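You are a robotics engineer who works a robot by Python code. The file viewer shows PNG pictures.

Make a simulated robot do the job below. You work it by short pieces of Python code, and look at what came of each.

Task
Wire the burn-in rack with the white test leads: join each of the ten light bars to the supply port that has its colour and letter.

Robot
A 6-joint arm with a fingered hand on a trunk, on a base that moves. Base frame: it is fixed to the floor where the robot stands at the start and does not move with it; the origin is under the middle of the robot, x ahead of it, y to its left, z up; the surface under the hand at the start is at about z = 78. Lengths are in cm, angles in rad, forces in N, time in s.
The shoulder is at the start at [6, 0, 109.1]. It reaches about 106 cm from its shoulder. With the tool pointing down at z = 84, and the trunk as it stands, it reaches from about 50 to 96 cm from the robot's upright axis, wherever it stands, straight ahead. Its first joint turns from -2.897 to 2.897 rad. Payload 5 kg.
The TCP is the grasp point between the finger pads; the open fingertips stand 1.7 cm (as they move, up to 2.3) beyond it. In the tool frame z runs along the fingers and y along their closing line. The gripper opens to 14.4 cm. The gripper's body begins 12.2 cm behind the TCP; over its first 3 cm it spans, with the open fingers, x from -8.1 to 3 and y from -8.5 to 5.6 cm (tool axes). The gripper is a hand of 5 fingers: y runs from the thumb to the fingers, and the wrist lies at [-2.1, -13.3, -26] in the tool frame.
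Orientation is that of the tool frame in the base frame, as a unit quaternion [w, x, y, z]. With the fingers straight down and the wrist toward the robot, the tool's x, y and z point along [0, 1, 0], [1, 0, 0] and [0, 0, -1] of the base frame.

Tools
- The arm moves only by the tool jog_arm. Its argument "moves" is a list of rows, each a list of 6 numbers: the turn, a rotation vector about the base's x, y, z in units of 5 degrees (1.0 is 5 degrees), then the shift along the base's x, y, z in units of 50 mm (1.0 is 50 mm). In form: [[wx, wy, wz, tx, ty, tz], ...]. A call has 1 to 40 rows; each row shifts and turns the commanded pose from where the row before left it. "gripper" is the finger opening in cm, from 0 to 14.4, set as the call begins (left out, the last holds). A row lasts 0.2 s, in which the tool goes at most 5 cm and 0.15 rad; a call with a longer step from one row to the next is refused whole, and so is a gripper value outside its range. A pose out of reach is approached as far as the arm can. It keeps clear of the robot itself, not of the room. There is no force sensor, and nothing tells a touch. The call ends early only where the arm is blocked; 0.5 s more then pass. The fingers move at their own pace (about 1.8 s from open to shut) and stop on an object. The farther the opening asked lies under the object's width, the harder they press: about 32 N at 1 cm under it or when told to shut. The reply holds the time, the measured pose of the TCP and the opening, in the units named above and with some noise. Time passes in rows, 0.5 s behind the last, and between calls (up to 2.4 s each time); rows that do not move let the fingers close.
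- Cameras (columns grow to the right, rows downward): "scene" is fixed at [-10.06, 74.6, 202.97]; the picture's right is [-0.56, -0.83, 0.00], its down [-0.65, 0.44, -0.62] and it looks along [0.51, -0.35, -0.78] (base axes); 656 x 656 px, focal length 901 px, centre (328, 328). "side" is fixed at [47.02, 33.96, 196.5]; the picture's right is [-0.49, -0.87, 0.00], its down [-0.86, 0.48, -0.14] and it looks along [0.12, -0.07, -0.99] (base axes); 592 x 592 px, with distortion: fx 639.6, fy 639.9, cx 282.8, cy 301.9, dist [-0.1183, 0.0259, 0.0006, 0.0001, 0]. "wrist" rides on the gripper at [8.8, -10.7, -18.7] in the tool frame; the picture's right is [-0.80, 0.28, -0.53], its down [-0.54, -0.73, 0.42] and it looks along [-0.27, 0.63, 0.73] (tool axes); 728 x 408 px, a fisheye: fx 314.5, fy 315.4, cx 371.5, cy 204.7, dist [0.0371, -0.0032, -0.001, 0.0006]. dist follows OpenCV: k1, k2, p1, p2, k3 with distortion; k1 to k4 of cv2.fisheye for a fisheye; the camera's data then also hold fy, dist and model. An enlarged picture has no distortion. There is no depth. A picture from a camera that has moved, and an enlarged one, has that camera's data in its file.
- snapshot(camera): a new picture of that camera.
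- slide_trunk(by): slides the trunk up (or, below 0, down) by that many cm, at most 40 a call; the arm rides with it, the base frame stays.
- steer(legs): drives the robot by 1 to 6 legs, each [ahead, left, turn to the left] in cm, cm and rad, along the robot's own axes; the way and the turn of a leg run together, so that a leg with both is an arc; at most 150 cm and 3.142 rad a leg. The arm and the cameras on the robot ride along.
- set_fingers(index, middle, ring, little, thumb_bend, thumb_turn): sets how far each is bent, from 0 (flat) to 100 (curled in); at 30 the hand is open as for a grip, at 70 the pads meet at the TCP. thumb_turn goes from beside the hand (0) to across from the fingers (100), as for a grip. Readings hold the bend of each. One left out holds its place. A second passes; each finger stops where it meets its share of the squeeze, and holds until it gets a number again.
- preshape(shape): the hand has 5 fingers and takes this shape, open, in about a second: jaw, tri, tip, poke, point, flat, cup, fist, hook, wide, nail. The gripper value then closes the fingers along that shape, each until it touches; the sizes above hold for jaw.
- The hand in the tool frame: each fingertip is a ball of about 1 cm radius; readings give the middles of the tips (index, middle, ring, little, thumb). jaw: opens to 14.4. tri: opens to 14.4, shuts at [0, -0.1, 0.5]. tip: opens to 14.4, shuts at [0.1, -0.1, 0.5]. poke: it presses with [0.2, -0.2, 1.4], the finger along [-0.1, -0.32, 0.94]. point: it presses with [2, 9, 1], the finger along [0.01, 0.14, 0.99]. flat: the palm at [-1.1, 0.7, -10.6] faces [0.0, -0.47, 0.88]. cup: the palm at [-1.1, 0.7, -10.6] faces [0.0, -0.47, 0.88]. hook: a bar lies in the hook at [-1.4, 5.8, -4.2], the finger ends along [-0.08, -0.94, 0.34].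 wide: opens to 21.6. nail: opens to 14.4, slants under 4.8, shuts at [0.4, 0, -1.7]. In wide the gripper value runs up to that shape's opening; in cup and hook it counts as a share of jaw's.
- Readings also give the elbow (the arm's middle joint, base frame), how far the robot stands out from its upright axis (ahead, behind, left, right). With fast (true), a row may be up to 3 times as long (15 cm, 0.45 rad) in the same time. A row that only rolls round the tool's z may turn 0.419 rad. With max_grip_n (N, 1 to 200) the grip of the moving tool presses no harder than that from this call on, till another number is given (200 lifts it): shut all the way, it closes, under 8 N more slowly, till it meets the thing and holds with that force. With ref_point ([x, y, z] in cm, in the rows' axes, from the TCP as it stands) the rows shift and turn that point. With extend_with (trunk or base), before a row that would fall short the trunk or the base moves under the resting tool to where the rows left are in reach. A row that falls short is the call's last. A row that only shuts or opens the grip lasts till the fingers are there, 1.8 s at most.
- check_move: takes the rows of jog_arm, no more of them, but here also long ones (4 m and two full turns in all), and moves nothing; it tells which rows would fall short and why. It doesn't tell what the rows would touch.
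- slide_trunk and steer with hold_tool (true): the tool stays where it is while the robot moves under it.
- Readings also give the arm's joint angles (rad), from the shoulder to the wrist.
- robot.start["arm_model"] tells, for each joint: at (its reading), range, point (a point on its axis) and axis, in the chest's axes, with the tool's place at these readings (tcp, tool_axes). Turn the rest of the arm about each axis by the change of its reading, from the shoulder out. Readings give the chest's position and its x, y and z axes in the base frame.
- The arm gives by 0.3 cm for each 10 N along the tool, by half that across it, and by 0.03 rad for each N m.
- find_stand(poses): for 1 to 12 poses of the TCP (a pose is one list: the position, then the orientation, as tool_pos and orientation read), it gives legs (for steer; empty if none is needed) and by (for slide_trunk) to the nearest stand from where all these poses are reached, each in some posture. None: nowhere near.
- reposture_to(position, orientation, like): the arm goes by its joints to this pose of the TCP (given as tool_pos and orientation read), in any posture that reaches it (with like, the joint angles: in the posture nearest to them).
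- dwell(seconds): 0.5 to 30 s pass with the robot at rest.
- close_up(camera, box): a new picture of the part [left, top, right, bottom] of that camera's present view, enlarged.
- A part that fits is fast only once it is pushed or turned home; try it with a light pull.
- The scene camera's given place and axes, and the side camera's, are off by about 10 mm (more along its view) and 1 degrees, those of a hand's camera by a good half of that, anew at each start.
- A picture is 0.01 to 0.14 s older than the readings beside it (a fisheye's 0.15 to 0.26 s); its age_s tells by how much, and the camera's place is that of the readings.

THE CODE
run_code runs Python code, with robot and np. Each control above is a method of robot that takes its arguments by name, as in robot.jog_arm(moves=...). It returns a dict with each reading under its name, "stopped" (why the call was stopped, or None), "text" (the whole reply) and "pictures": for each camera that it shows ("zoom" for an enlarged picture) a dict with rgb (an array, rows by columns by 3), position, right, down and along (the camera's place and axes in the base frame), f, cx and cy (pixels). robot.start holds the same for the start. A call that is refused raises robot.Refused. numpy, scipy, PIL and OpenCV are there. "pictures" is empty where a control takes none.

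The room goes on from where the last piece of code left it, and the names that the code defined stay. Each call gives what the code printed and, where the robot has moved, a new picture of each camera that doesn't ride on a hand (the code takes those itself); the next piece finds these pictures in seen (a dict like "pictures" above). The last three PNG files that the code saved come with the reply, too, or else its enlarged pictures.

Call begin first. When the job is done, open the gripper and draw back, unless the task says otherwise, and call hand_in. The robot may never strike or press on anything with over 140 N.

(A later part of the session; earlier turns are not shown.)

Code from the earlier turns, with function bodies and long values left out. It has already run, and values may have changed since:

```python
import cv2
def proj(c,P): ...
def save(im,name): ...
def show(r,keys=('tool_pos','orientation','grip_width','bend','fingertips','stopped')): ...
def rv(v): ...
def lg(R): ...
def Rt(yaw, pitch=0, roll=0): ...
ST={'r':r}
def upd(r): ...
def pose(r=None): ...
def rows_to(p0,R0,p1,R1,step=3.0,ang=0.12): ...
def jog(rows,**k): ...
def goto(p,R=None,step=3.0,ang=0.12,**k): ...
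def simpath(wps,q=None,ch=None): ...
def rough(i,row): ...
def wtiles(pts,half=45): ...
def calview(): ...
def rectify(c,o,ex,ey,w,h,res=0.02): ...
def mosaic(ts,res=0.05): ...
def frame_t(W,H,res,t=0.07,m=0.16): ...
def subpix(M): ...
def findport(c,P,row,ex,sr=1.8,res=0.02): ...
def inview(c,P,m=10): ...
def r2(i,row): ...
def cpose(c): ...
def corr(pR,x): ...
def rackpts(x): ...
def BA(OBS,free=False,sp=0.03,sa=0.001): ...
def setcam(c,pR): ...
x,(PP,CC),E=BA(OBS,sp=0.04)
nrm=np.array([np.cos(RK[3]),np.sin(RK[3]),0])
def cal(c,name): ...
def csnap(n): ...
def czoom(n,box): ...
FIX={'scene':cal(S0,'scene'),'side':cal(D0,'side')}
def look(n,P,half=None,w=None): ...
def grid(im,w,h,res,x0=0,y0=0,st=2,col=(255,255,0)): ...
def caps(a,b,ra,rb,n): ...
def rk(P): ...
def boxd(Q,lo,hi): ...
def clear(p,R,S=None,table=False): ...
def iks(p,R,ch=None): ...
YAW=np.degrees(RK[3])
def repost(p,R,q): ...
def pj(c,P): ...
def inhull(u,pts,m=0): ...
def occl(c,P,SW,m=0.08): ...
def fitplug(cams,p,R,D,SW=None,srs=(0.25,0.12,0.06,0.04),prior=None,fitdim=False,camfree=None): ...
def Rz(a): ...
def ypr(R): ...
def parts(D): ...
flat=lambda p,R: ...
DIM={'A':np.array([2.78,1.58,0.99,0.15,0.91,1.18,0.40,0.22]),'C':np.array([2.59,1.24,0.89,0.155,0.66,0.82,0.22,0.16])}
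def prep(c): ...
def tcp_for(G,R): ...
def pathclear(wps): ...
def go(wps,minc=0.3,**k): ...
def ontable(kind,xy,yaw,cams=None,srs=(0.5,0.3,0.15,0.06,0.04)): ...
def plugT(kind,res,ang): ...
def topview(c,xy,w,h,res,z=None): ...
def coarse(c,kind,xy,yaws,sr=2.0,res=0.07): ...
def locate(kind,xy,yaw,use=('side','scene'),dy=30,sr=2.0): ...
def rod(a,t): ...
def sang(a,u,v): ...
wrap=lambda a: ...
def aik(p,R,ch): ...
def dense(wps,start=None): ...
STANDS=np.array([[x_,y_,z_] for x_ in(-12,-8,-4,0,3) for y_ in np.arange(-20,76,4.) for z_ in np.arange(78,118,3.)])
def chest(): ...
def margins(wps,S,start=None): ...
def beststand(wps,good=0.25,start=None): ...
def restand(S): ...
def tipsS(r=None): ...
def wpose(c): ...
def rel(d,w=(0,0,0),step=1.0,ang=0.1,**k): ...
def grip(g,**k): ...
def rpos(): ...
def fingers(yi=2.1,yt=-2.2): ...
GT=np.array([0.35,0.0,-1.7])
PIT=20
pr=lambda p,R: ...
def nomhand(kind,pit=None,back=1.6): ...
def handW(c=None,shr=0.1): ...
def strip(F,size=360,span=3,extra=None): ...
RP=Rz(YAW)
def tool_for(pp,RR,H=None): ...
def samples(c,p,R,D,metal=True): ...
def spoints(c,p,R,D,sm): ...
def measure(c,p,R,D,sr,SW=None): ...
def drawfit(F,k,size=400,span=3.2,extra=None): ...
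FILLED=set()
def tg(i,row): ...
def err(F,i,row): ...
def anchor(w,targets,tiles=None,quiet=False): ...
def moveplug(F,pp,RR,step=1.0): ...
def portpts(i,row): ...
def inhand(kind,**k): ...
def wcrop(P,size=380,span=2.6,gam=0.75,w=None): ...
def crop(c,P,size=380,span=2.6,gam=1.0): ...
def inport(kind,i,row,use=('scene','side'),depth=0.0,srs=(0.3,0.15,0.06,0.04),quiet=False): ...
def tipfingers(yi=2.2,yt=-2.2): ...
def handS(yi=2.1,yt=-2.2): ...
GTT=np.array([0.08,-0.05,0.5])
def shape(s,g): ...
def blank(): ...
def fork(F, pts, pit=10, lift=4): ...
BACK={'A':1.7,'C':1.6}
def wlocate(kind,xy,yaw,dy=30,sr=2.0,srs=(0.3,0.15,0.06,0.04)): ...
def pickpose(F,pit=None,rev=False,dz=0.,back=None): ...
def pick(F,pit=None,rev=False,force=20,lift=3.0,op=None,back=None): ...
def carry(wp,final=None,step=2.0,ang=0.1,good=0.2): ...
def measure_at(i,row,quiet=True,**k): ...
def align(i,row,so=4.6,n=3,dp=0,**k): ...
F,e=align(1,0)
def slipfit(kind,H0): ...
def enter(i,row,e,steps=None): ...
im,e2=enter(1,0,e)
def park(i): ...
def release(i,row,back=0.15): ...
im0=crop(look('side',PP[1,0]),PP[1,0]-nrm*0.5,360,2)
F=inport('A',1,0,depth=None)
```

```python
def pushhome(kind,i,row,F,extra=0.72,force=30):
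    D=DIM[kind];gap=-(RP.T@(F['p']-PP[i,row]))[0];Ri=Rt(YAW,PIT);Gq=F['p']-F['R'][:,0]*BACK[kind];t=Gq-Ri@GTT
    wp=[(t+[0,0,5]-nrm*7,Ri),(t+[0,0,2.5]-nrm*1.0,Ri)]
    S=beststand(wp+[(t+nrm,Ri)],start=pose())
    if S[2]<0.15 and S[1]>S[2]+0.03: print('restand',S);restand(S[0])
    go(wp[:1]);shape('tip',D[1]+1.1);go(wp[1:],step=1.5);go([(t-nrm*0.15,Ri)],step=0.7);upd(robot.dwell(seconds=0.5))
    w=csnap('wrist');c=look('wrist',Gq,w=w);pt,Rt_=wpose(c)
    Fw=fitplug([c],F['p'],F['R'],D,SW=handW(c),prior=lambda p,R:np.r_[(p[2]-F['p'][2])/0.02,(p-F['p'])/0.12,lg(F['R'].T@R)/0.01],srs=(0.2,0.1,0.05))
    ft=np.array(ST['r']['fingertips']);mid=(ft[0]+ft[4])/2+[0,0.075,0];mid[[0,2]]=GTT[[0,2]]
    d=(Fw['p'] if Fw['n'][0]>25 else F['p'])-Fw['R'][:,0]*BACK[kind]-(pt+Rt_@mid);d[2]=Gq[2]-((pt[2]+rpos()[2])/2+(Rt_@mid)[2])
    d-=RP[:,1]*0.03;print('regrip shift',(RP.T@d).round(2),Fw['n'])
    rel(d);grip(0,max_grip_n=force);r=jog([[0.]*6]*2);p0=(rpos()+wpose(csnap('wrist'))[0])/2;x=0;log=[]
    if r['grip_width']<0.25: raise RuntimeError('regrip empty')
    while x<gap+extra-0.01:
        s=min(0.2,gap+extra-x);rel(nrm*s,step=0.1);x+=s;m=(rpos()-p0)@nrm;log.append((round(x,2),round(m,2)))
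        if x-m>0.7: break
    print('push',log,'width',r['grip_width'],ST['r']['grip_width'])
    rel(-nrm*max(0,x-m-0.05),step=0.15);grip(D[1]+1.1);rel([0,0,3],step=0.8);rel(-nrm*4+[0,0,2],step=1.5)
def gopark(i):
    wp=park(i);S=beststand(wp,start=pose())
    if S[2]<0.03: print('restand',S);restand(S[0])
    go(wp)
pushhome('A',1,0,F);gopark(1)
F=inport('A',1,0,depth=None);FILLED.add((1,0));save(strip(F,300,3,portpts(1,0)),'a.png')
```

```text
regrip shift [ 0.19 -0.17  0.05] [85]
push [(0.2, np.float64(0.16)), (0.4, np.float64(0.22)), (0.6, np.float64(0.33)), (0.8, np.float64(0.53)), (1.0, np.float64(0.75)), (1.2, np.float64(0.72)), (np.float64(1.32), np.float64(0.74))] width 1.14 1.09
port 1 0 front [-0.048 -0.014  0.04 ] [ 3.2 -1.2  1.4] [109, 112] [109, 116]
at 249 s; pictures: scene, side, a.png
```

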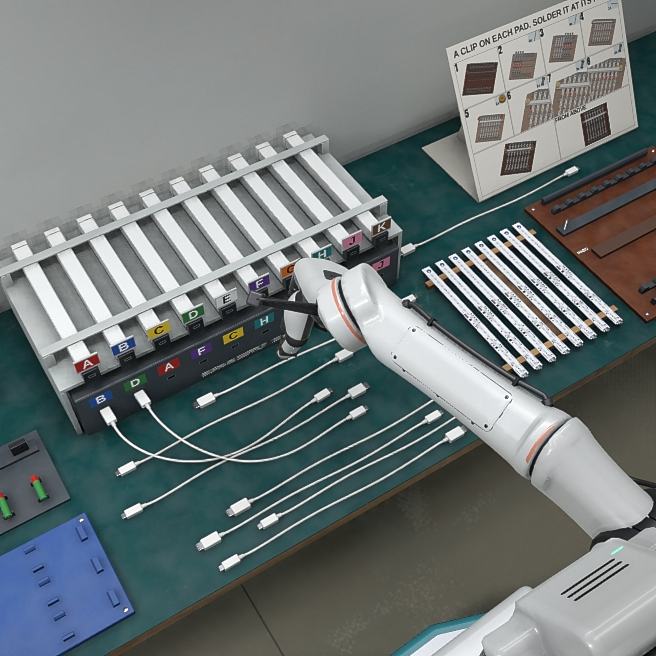

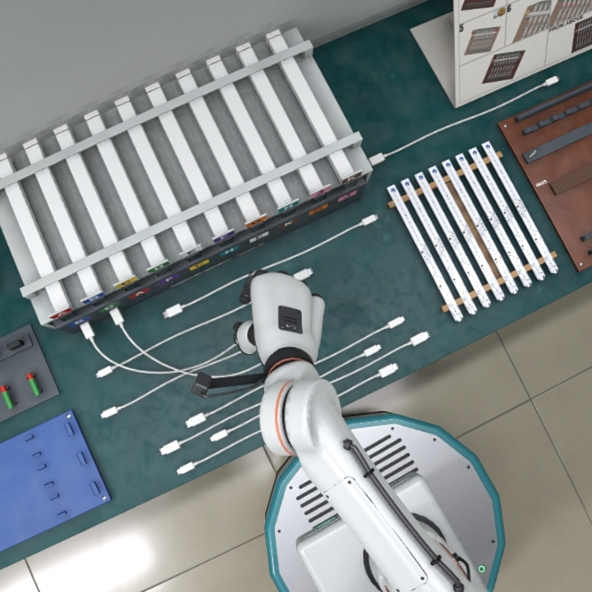

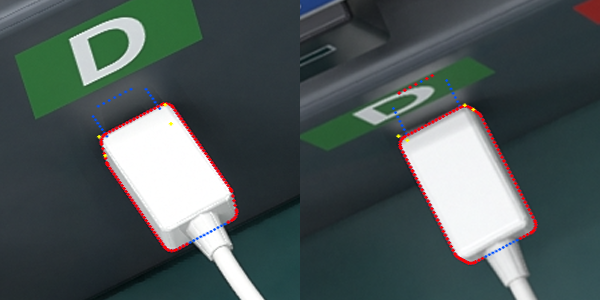

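```python
def fullpark():
    wp=[([52,min(rpos()[1],20),102],Rt(60,PIT)),([47,-8,104],Rt(80,PIT))];S=beststand(wp,start=pose())
    if S[2]<0.03: print('restand',S);restand(S[0])
    go(wp,step=4)
def bmap(y0=-6,y1=72,x0=36,x1=78,res=0.075,cam='side'):
    yc,xc=(y0+y1)/2,(x0+x1)/2;c=FIX[cam];u=proj(c,[[a,b,78.5] for a in(x0,x1) for b in(y0,y1)]);lo,hi=u.min(0),u.max(0);m=(lo+hi)/2;h=(hi-lo).max()/2
    H=c['rgb'].shape[0];h=min(h,H/2);m=np.clip(m,h,H-h);z=czoom(cam,[m[0]-h,m[1]-h,m[0]+h,m[1]+h])
    im=topview(z,(xc,yc),y1-y0,x1-x0,res,z=78.4).copy();ny,nx=im.shape[:2]
    for y in range(int(np.ceil(y0/5))*5,int(y1),5):
        i=int(-(y-yc)/res+(nx-1)/2);im[::5,min(i,nx-1)]=(255,255,0);cv2.putText(im,str(y),(i+2,ny-4),0,0.4,(255,255,0),1)
    for x in range(int(np.ceil(x0/5))*5,int(x1),5):
        j=int(-(x-xc)/res+(ny-1)/2);im[min(j,ny-1),::5]=(255,255,0);cv2.putText(im,str(x),(2,j-2),0,0.4,(255,255,0),1)
    return im
fullpark();save(bmap(),'a.png')
```

```text
at 253 s; pictures: scene, side, a.png
```

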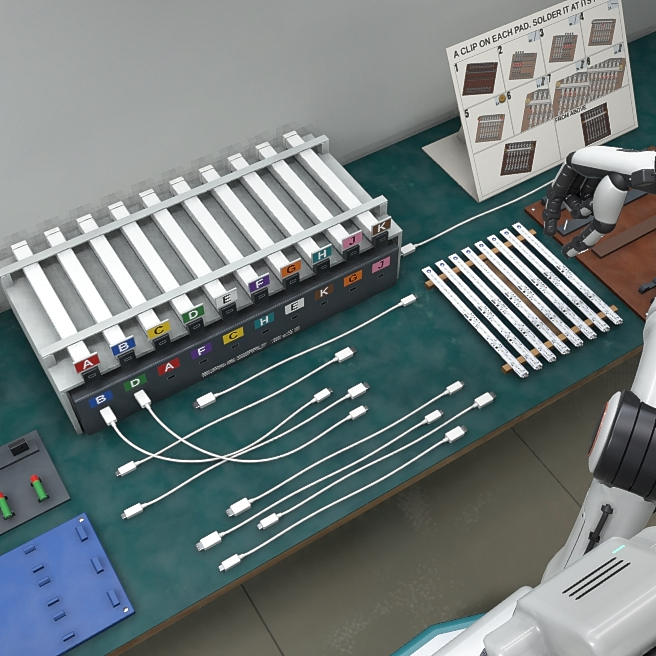

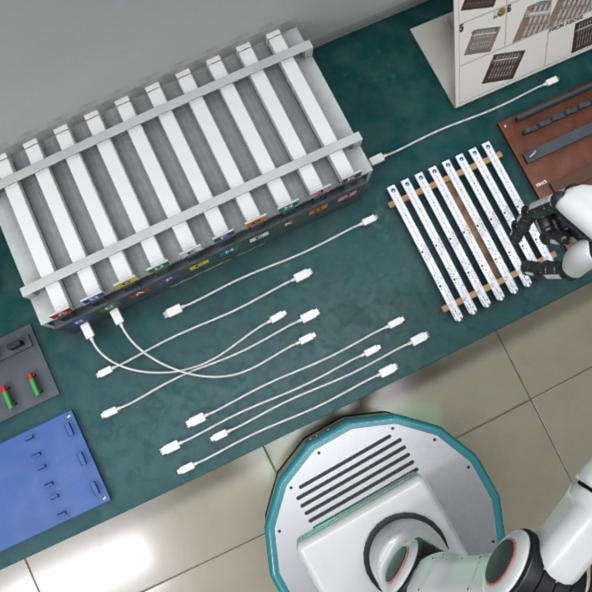

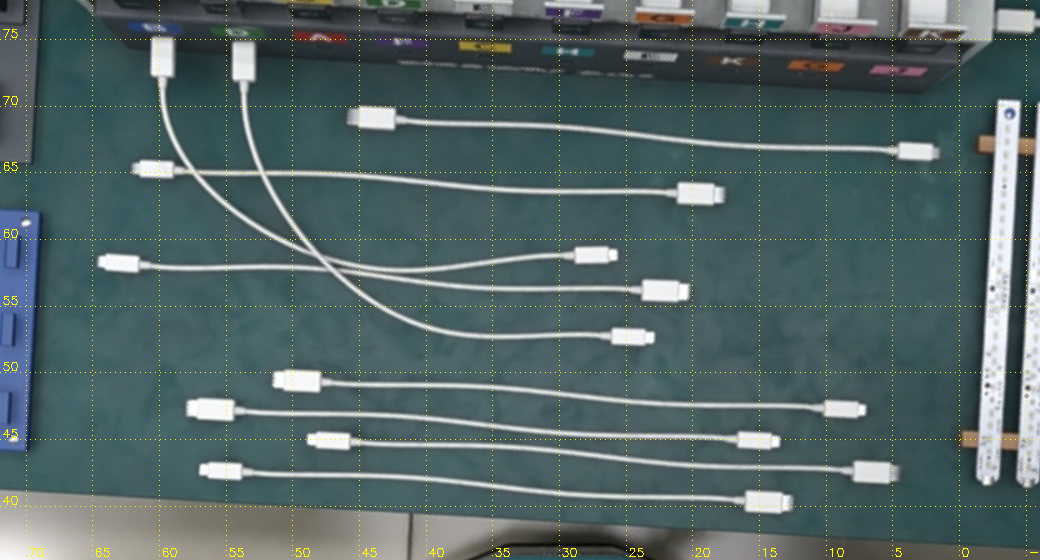

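```python
F=locate('A',(49.4,49.3),87)
def ready(wp,good=0.12):
    S=beststand(wp,start=pose())
    if S[2]<good and S[1]>S[2]+0.03: print('restand',S);restand(S[0])
go([([52,15,98],Rt(80,15))])
ready([([50,40,90],Rt(87,10)),([49.4,46,80],Rt(87,10)),([53,52,80],Rt(60,10)),([53,53,77.5],Rt(60,20))])
go([([50,40,90],Rt(87,10))])
fork(F,[(49.9,50.3,80),(51.5,52,68),(53.3,53.7,60)])
shape('nail',2.4);F=wlocate('A',(53.3,53.5),60,dy=40)
save(drawfit(F,0,400,6),'a.png')
```

```text
[(0.95, array([49.4, 49.3]), np.int64(87)), (0.93, array([49.47, 49.3 ]), np.int64(87))]
A front [49.506 50.68  78.374] [87.1 -0.1  0.1] [106, 105] [129, 105]
wrist sees A 0.92 [53.517 55.035 78.445] [73.5 -0.5 -0.2] [107] [107]
at 273 s; pictures: scene, side, a.png
```

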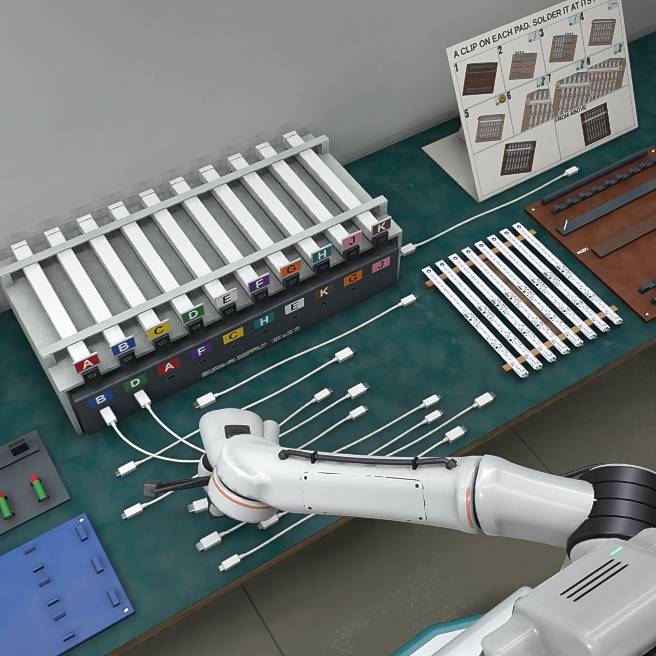

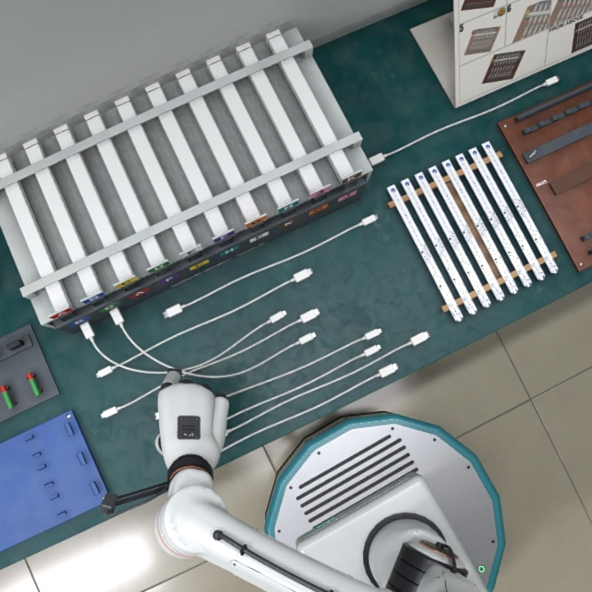

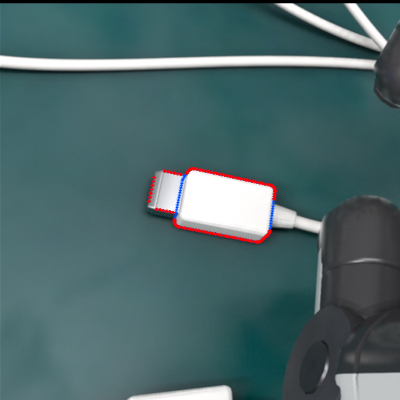

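```python
Fh=pick(F)
carry([([55,55,88],Rz(55)),([62,51,88],Rz(10)),(PP[2,0]-5*nrm+[0,0,2],RP),(PP[2,0]-4.6*nrm,RP)],final=(PP[2,0],RP))
F,e=align(2,0)
save(np.hstack([strip(Fh,300,2.6),strip(F,300,2.6)]),'a.png')
```

```text
hover fit [-0.068  0.071  0.018] [73.6  0.3 -0.3] [75] [75]
down: aim 77.5 read 77.79 77.78
Traceback (most recent call last):
  File "code57", line 2, in <module>
    Fh=pick(F)
  File "code50", line 23, in pick
    if z2>p1[2]+0.22: im=wcrop(F['p']-F['R'][:,0],400,5);rel([0,0,2]);save(im,'a.png');raise RuntimeError('tips stand on something')
                                                                                       ^^^^^^^^^^^^^^^^^^^^^^^^^^^^^^^^^^^^^^^^^^^^^
RuntimeError: tips stand on something
at 279 s; pictures: scene, side, a.png
```

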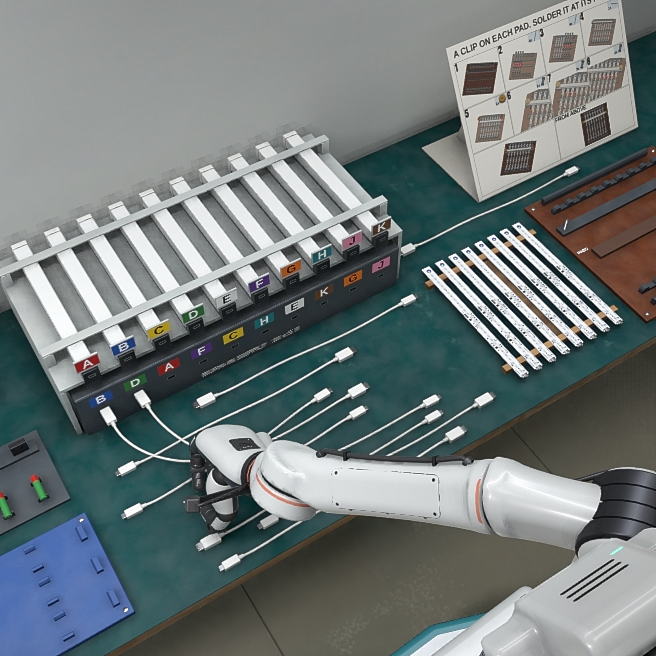

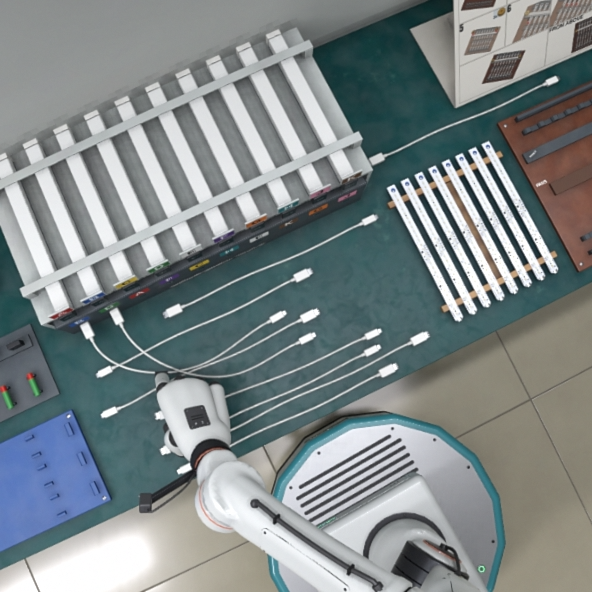

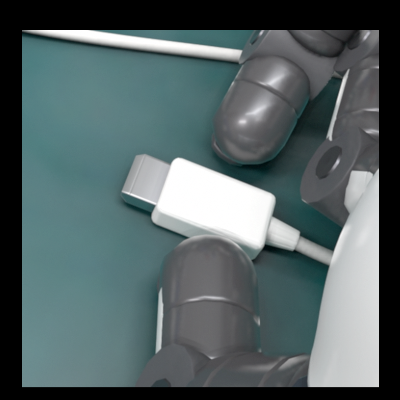

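```python
rel([0,0,4],step=1.5)
fork(F,[(53.8,56,78),(54.4,59.8,80)])
shape('nail',2.4);F=wlocate('A',(54.4,59.6),78,dy=40)
Fh=pick(F)
carry([([56,59,88],Rz(55)),([62,51,88],Rz(10)),(PP[2,0]-5*nrm+[0,0,2],RP),(PP[2,0]-4.6*nrm,RP)],final=(PP[2,0],RP))
F,e=align(2,0)
save(np.hstack([strip(Fh,300,2.6),strip(F,300,2.6)]),'a.png')
```

```text
wrist sees A 0.92 [54.708 61.032 78.521] [77.2 -0.6 -0.5] [108] [108]
hover fit [-0.145  0.239  0.   ] [77.4  0.4 -0.2] [77] [77]
down: aim 77.5 read 77.61 77.55
width 1.13 1.05
in hand [ 1.773 -0.2   -0.48 ] ypr [ 1.9 -0.3 -2.3] pinch [-1.763 -0.168  0.646] [64] [66] sd [0.03  0.009 0.057] [0.9 1.4 0.7]
tip [-3.623 -0.093 -0.061] [-1.3  2.1 -0.5] in hand [ 1.802 -0.128 -0.357] [ 0.8  1.6 -2.5] anch 6 [57, 67] [61, 70] sd [0.005 0.01  0.021]
tip [-3.774  0.023  0.016] [-0.8  0.7 -0.4] in hand [ 1.802 -0.133 -0.378] [-0.1  2.5 -2.8] anch 6 [52, 64] [62, 64] sd [0.006 0.011 0.023]
at 310 s; pictures: scene, side, a.png
```

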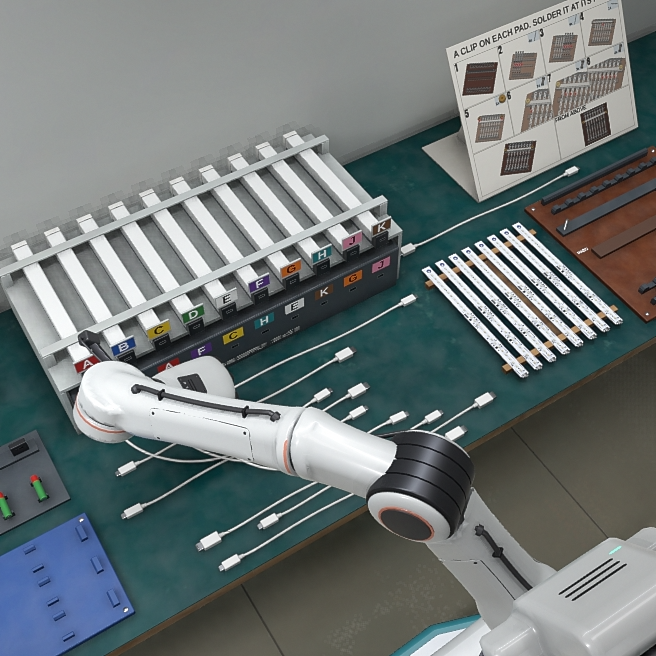

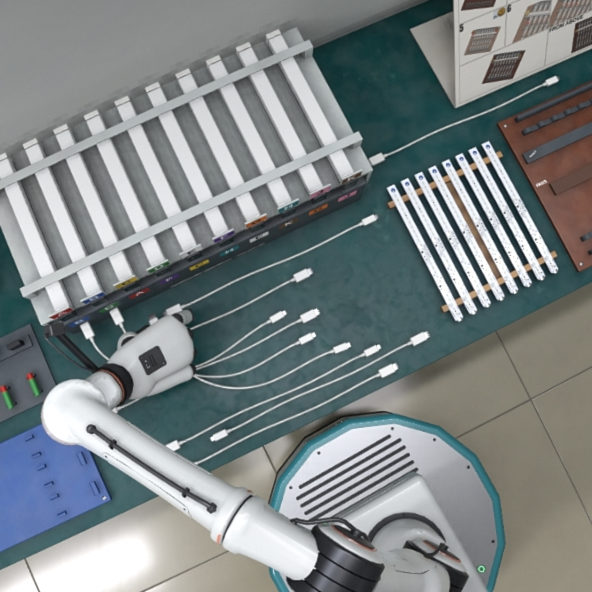

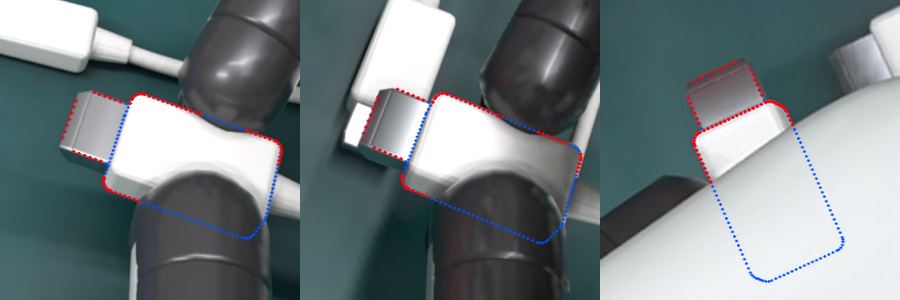

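```python
def finish(i,row):
    kind=ST['kind'];release(i,row);gopark(i);F=inport(kind,i,row,depth=None);im=strip(F,260,3,portpts(i,row));g=(RP.T@(F['p']-PP[i,row]))
    if sum(F['n'])<110 or abs(g[1])>0.15 or abs(g[2])>0.2: save(im,'b.png');raise RuntimeError('not seen in port')
    pushhome(kind,i,row,F);gopark(i);F=inport(kind,i,row,depth=None);FILLED.add((i,row))
    return np.hstack([im,strip(F,260,3,portpts(i,row))])
im,e2=enter(2,0,e);save(im,'a.png')
if e2[0]>0.15: save(finish(2,0),'b.png')
```

```text
aim 0.3 hand [ 0.2  -0.03  0.19] tip [ 0.08 -0.05  0.35] [-6.6 -0.3  0.6] slip [ 0.23 -0.28 -0.35] [27] 0.99
aim 0.6 hand [ 0.32 -0.16  0.14] tip [0.2  0.1  0.73] [ 3.  15.2  1.5] slip [ 0.33 -0.04  0.04] [27] 0.97
aim 0.9 hand [ 0.65 -0.11  0.26] tip [0.21 0.03 0.56] [ 0.5 13.4  0.1] slip [ 0.48 -0.01  0.17] [16] 0.96
port 2 0 front [-0.523  0.001  0.039] [ 2.1 -1.6  0.1] [112, 123] [114, 125]
regrip shift [ 0.1  -0.19 -0.12] [88]
push [(0.2, np.float64(-0.04)), (0.4, np.float64(0.09)), (0.6, np.float64(0.14)), (0.8, np.float64(0.42)), (1.0, np.float64(0.55)), (1.2, np.float64(0.6)), (np.float64(1.24), np.float64(0.6))] width 1.02 1.01
port 2 0 front [-0.026 -0.005  0.026] [ 2.7 -1.4  2. ] [108, 116] [108, 122]
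at 346 s; pictures: scene, side, a.png, b.png
```

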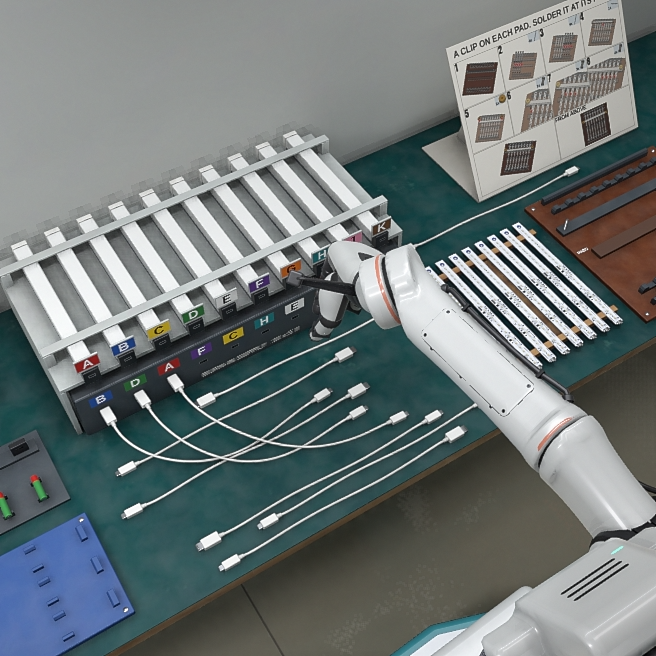

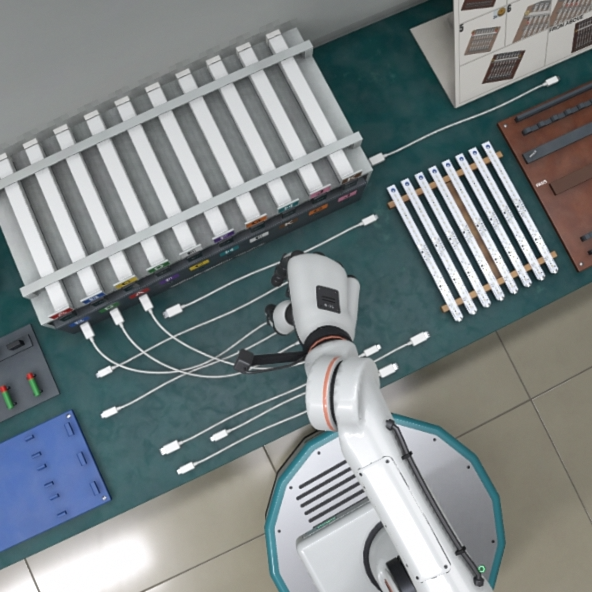

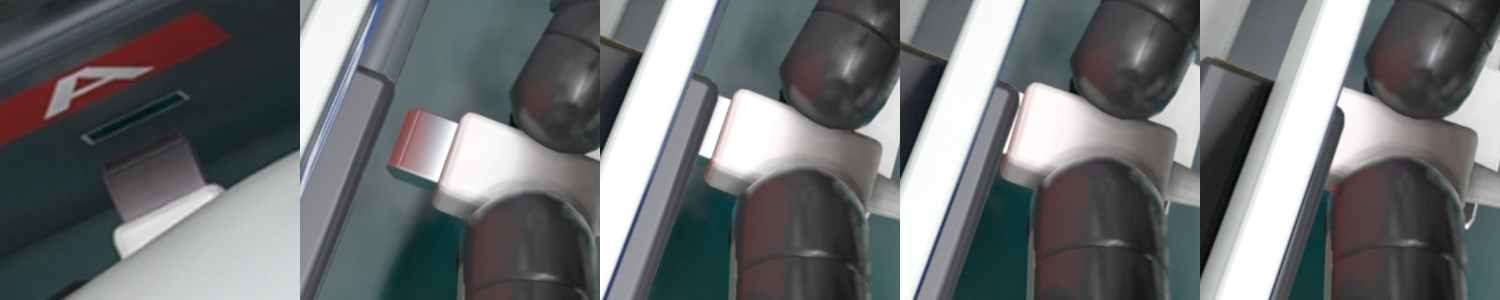

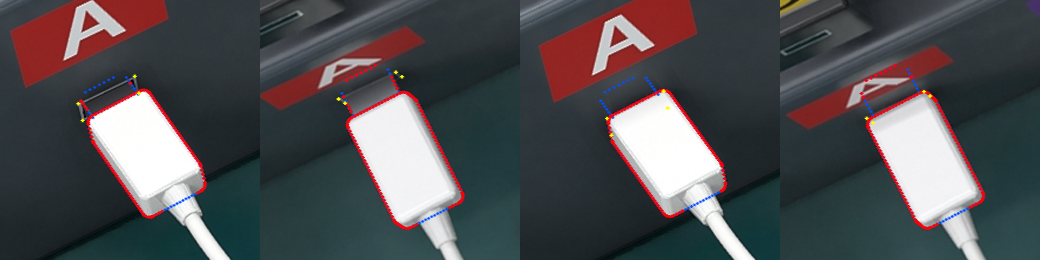

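```python
fullpark();save(bmap(),'a.png')
F=locate('C',(49.3,19.8),-88)
def pickplan(F,i,row,pit=None,rev=False):
    hp=nomhand(F['kind'],pit,BACK[F['kind']])
    wp=[pickpose(F,pit,rev,6),pickpose(F,pit,rev,0)]
    print('clear',clear(*wp[1]),'stand for pick',beststand(wp),'with port',beststand(wp+[pickpose(F,pit,rev,8),tool_for(PP[i,row]-nrm*8,RP,hp),tool_for(PP[i,row],RP,hp)]))
pickplan(F,0,1)
```

```text
[(0.95, array([48.11, 20.15]), np.int64(-98)), (0.93, array([48.18, 20.15]), np.int64(-93))]
C front [47.997 18.853 78.305] [-96.6  -0.2   0.3] [111, 118] [124, 118]
clear (4.64, 81) stand for pick (array([ 0.03, 27.62, 84.  ]), np.float64(0.25), np.float64(0.25), np.float64(0.73)) with port (array([ 3., 32., 84.]), np.float64(0.25), np.float64(-1.0), np.float64(0.73))
at 350 s; pictures: scene, side, a.png
```

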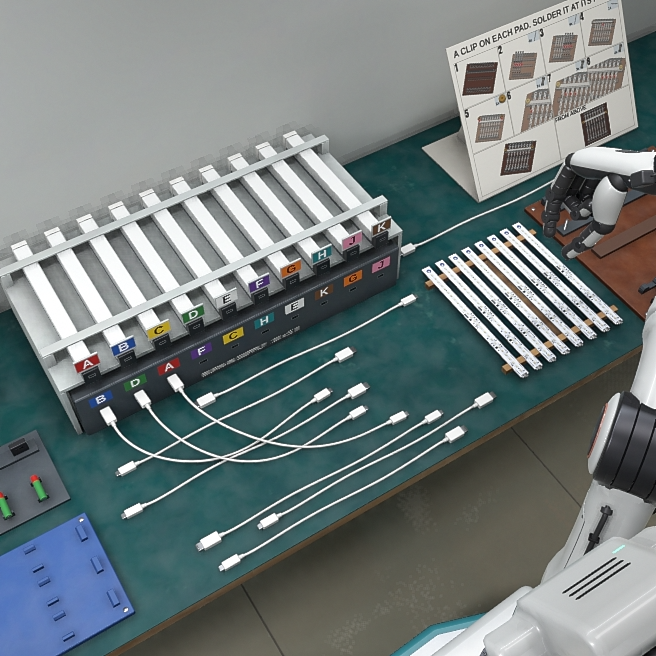

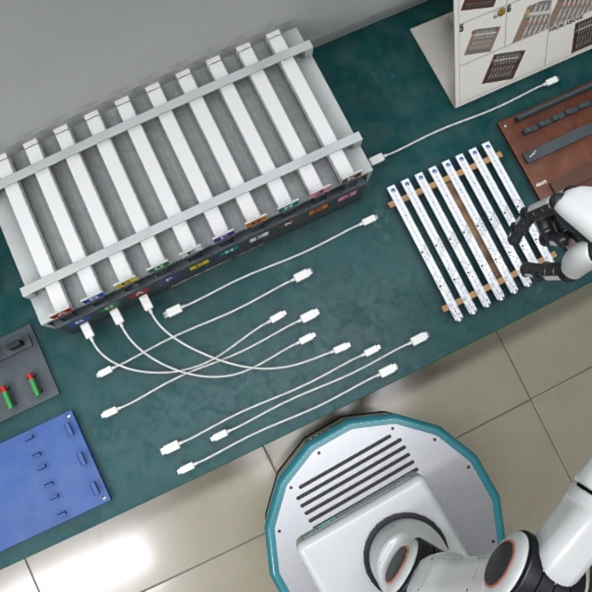

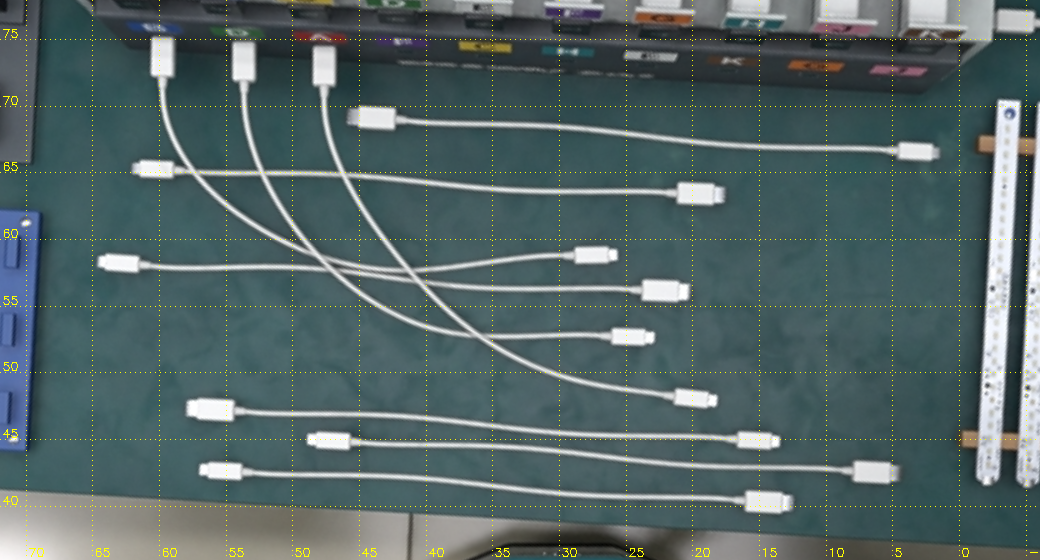

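```python
STANDS=STANDS[STANDS[:,0]<=0]
def topick(F,pit=None,rev=False,more=()):
    p1,R1=pickpose(F,pit,rev,7);yaw=ypr(F['R'])[0]+(180 if rev else 0);yaw=(yaw+150)%360-150
    mid=(np.array([min(p1[0]+3,56),np.clip(p1[1],15,45),96.]),Rt(np.clip(yaw,10,60),PIT))
    wp=[mid];ready(wp,0.03);go(wp,step=4)
    wp=[(p1+[0,0,4],R1),(p1,R1)];ready(wp+[pickpose(F,pit,rev,0)]+list(more),0.2);go(wp)
topick(F)
Fh=pick(F);save(strip(Fh,360,2.6),'a.png')
```

```text
Traceback (most recent call last):
  File "code61", line 8, in <module>
    topick(F)
    ~~~~~~^^^
  File "code61", line 6, in topick
    wp=[mid];ready(wp,0.03);go(wp,step=4)
                            ~~^^^^^^^^^^^
  File "code24", line 17, in go
    if e>0.5 or a>0.04 or r['stopped']: raise RuntimeError(f'fell short {pp-p1} {a} {r["text"]}')
                                        ^^^^^^^^^^^^^^^^^^^^^^^^^^^^^^^^^^^^^^^^^^^^^^^^^^^^^^^^^
RuntimeError: fell short [-1.332 -8.422  2.26 ] 0.3702007017359934 t: 352.3
tool_pos: [49.82, 11.77, 98.26]
orientation: [-0.047, 0.949, 0.265, 0.167]
grip_width: 2.6
shape: tip
bend: [62.0, 93.0, 95.0, 96.0, 63.0, 100.0]
fingertips: [[0.09, 2.39, 0.61], [-1.24, -0.54, -6.7], [-3.54, -0.96, -7.96], [-5.11, -1.22, -8.79], [0.0, -2.52, 0.4]]
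joint angles: [0.354, -0.442, 0.0, 1.998, -0.487, 1.038, 0.581]
elbow: [-4.96, 31.72, 118.06]
out of reach, approached as far as the arm can: row 8 (row 8: the arm would meet the robot's body; short by 0.8 cm and 0.035 rad)
joints allow a turn about the tool's z of: [1.92, 0.0]
trunk travel left (down, up): [-24.8, 34.2]
robot x, y, heading: [-0.11, 27.63, -0.001]
stands out: [53.1, 31.9, 31.9, 31.9]
chest position: [0.09, 27.69, 83.97]
chest axes: [[1.0, 0.0001, -0.0001], [-0.0001, 1.0, -0.0002], [0.0001, 0.0002, 1.0]]
at 352 s; pictures: scene, side
```

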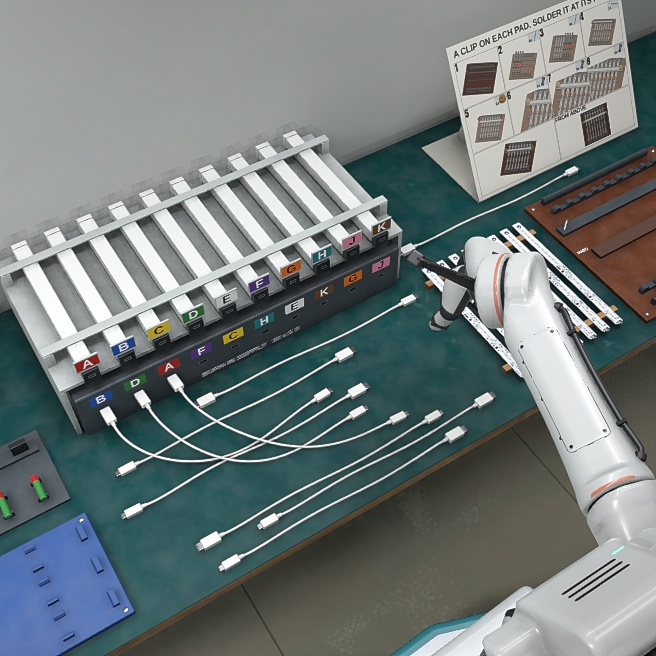

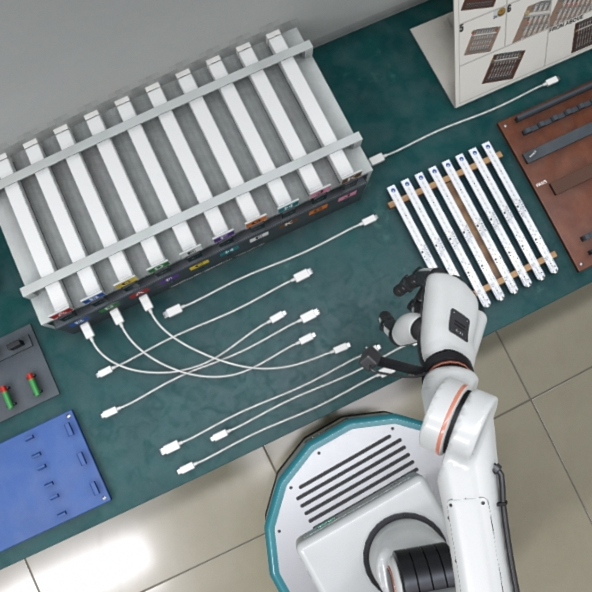

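```python
_aik=aik
def aik(p,R,ch):
    Q,m=_aik(p,R,ch);return Q,np.minimum(m,(Q[:,1]+0.40)*2)
goto([57,16,96],Rt(20,PIT))
def topick(F,pit=None,rev=False,more=()):
    p1,R1=pickpose(F,pit,rev,7);yaw=ypr(F['R'])[0]+(180 if rev else 0);yaw=(yaw+150)%360-150
    mid=(np.array([57,np.clip(p1[1],12,45),96.]),Rt(np.clip(yaw,10,70),PIT))
    wp=[mid];ready(wp,0.03);go(wp,step=4)
    wp=[(p1+[0,0,3],R1),(p1,R1)];ready(wp+[pickpose(F,pit,rev,0)]+list(more),0.2);go(wp)
topick(F)
Fh=pick(F);save(strip(Fh,360,2.6),'a.png')
```

```text
restand (array([ 0.12, 27.71, 90.  ]), np.float64(0.23), np.float64(-0.0), np.float64(0.58))
stand [-0.08 27.62 89.91] tool moved [ 0.2  -0.06 -0.27]
hover fit [-0.003  0.101  0.047] [-96.6  -0.1  -0.1] [75] [75]
down: aim 77.5 read 77.56 77.42
width 0.79 0.7
in hand [ 1.431  0.111 -0.167] ypr [ -0.1  -4.  -28.4] pinch [-1.612 -0.361  0.896] [49] [51] sd [0.028 0.008 0.051] [0.9 1.  0.2]
at 372 s; pictures: scene, side, a.png
```

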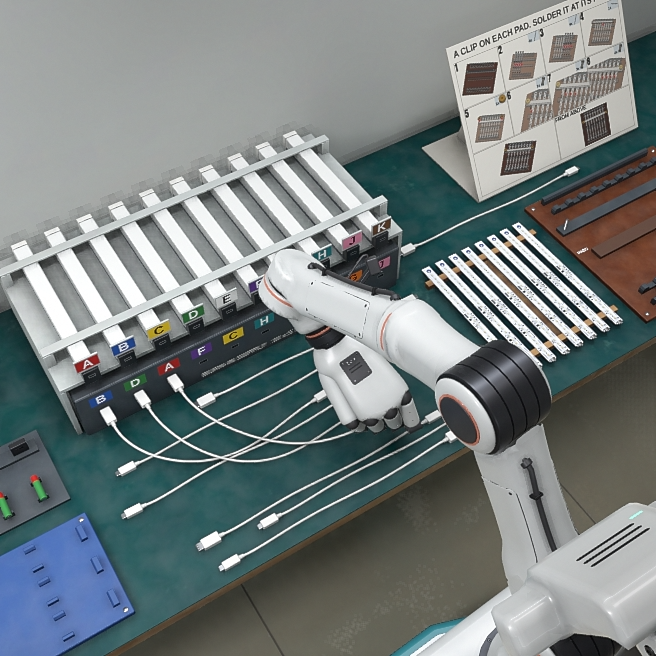

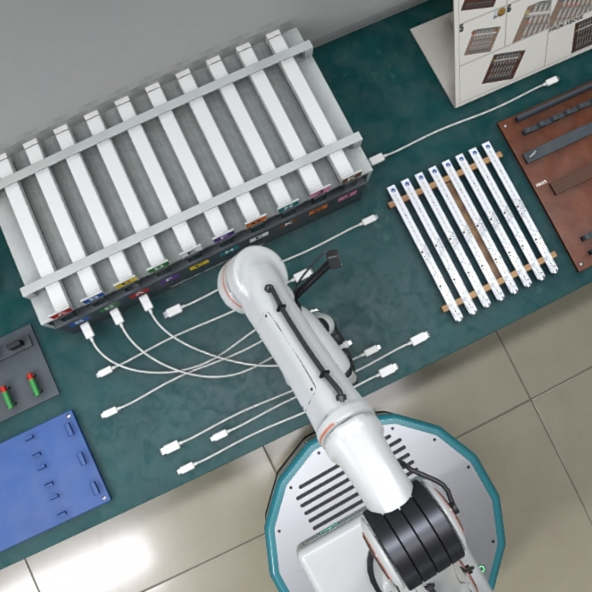

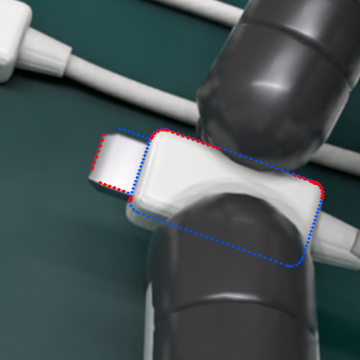

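```python
def multifit(kind,H0,rolls=(-20,-3,12),use=()):
    out=[]
    for ro in rolls:
        Fk=inhand(kind,use=use,H=(H0[0],H0[1]@rv([np.radians(ro),0,0])),srs=(0.15,0.1,0.06,0.04),sig=(0.15,0.15));out.append(Fk)
    return out
H0=nomhand('C',None,1.6);H0=(H0[0]+H0[1]@[0,0.12,0.05],H0[1])
Fs=multifit('C',H0);save(np.hstack([drawfit(k,0,480,2.1) for k in Fs]),'a.png');show(ST['r'])
```

```text
in hand [ 1.538 -0.144 -0.425] ypr [ 1.6 -0.9 -3.1] pinch [-1.568 -0.144  0.759] [58] [60] sd [0.043 0.008 0.081] [1.4 2.2 1.1]
in hand [ 1.549 -0.164 -0.46 ] ypr [ 2.3  0.4 -2.2] pinch [-1.551 -0.13   0.762] [57] [59] sd [0.045 0.008 0.084] [1.3 2.  1. ]
in hand [ 1.541 -0.159 -0.453] ypr [2.3 0.5 0.3] pinch [-1.545 -0.092  0.778] [71] [71] sd [0.033 0.009 0.061] [1.3 0.8 0.5]
{'tool_pos': [48.14, 20.08, 80.32], 'orientation': [-0.129, -0.659, 0.732, -0.115], 'grip_width': 0.7, 'bend': [74.0, 100.0, 100.0, 100.0, 53.0, 100.0], 'fingertips': [[0.41, 1.28, -1.55], [-1.19, -0.36, -8.26], [-3.55, -0.63, -9.26], [-5.27, -0.72, -10.07], [0.35, -1.6, -1.73]], 'stopped': None}
at 372 s; pictures: a.png
```

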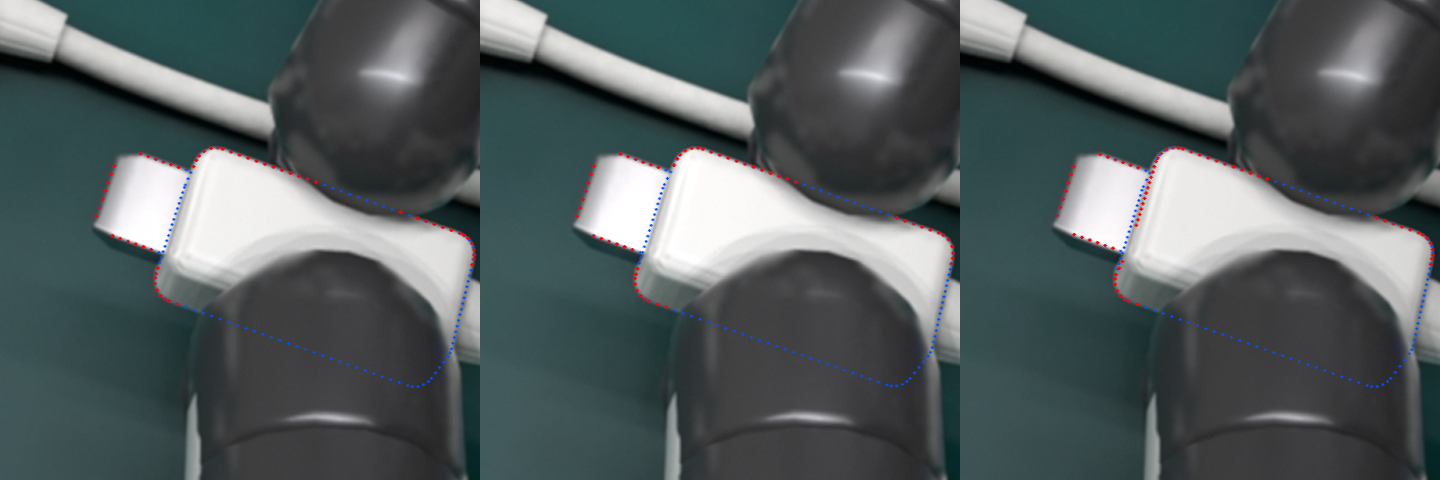

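```python
ST['H']=Fs[1]['H']
import inspect
_pick=pick
def pick(F,**k):
    Fh=_pick(F,**k);kind=F['kind'];pit=k.get('pit');pit=PIT if pit is None else pit
    if k.get('rev'): return Fh
    best=None
    for dy,dx in((0.13,0),(0.0,0),(0.13,0.15),(0.13,-0.15)):
        H0=nomhand(kind,pit,k.get('back') or BACK[kind]);H0=(H0[0]+H0[1]@[dx,dy,0.05],H0[1]@rv([-0.04,0,0.02]))
        Fk=inhand(kind,use=(),H=H0,sig=(0.12,np.array([0.03,0.1,0.06])),quiet=True)
        if best is None or Fk['n'][0]>best['n'][0]+3: best=Fk
    ST['H']=best['H'];print('refit',best['H'][0],ypr(Rt(0,pit)@best['H'][1]),best['n'],best['nt']);return best
carry([([51,25,86],Rz(-85)),([57,33,93],Rz(-45))])
carry([([62,46,97],Rz(-15)),(PP[0,1]-7*nrm+[0,0,2],RP),(PP[0,1]-4.6*nrm,RP)],final=(PP[0,1],RP))
F,e=align(0,1,so=4.4)
save(np.hstack([strip(F,400,2.3),wcrop(F['p'],400,4.5)]),'a.png')
```

```text
restand (array([-0.02, 27.77, 96.  ]), np.float64(0.32), np.float64(-1.0), np.float64(1.08))
stand [ 0.17 27.87 95.82] tool moved [-0.05  0.08  0.  ]
tip [-4.064 -0.006  0.05 ] [ 0.2  3.7 -1.7] in hand [ 1.536 -0.175 -0.577] [ 2.7  4.5 -4. ] anch 1 [18, 53] [19, 53] sd [0.006 0.01  0.024]
tip [-3.774  0.015  0.07 ] [ 1.3 11.2 -0.3] in hand [ 1.48  -0.124 -0.532] [ 4.6 15.3 -4.3] anch 0 [26, 7] [26, 7] sd [0.018 0.046 0.112]
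tip [-3.415  0.305  0.024] [-0.  -6.9 -1.3] in hand [ 1.658 -0.397 -0.576] [ 3.9  6.9 -5.5] anch 0 [42] [50] sd [0.041 0.054 0.118]
at 383 s; pictures: scene, side, a.png
```

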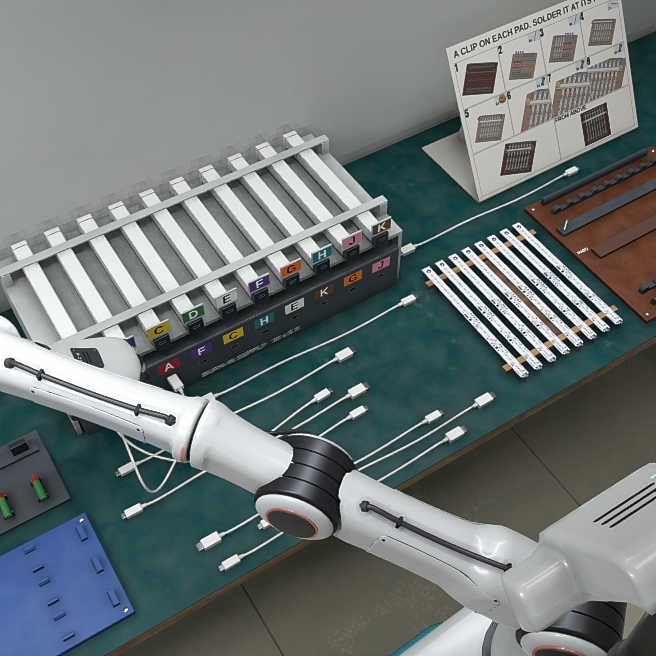

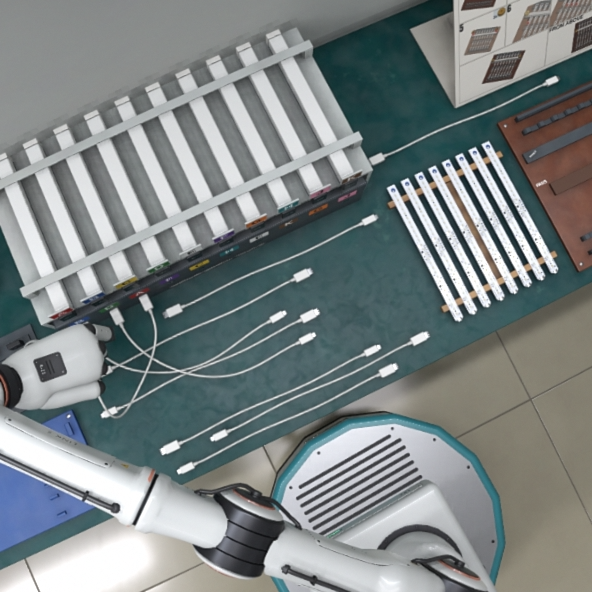

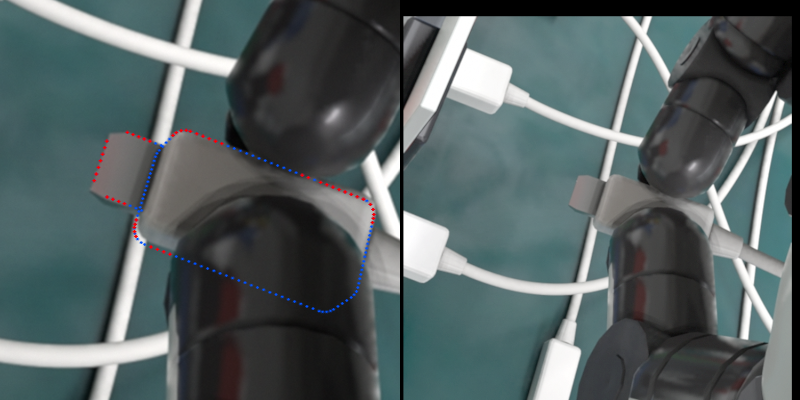

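```python
show(ST['r'])
Hpick=Fs[1]['H'];ST['H']=Hpick
go([tool_for(PP[0,1]-6*nrm,RP)],step=1);upd(robot.dwell(seconds=0.5));show(ST['r'])
def handcrop(c,H,size=500,span=2.3,gam=0.8):
    pt,Rt_=wpose(c);return crop(c,pt+Rt_@(H[0]-H[1][:,0]*0.9),size,span,gam)
w=csnap('wrist');pt,Rt_=wpose(w);c=look('wrist',pt+Rt_@Hpick[0],w=w)
save(np.hstack([handcrop(Fs[1]['cams'][0],Hpick),handcrop(c,Hpick),crop(look('side',pt+Rt_@Hpick[0]),pt+Rt_@Hpick[0],500,2.3)]),'a.png')
```

```text
{'tool_pos': [68.38, 59.13, 91.34], 'orientation': [-0.023, 0.996, -0.068, 0.054], 'grip_width': 0.47, 'bend': [74.0, 100.0, 100.0, 100.0, 53.0, 100.0], 'fingertips': [[0.51, 1.24, -1.59], [-1.11, -0.25, -8.44], [-3.62, -0.5, -9.3], [-5.25, -0.71, -9.99], [0.31, -1.5, -1.77]], 'stopped': None}
{'tool_pos': [66.75, 59.07, 91.28], 'orientation': [-0.014, 0.984, -0.052, 0.168], 'grip_width': 0.53, 'bend': [74.0, 100.0, 100.0, 100.0, 53.0, 100.0], 'fingertips': [[0.53, 1.17, -1.57], [-1.16, -0.26, -8.46], [-3.62, -0.5, -9.3], [-5.25, -0.71, -9.99], [0.36, -1.5, -1.76]], 'stopped': None}
at 385 s; pictures: scene, side, a.png
```

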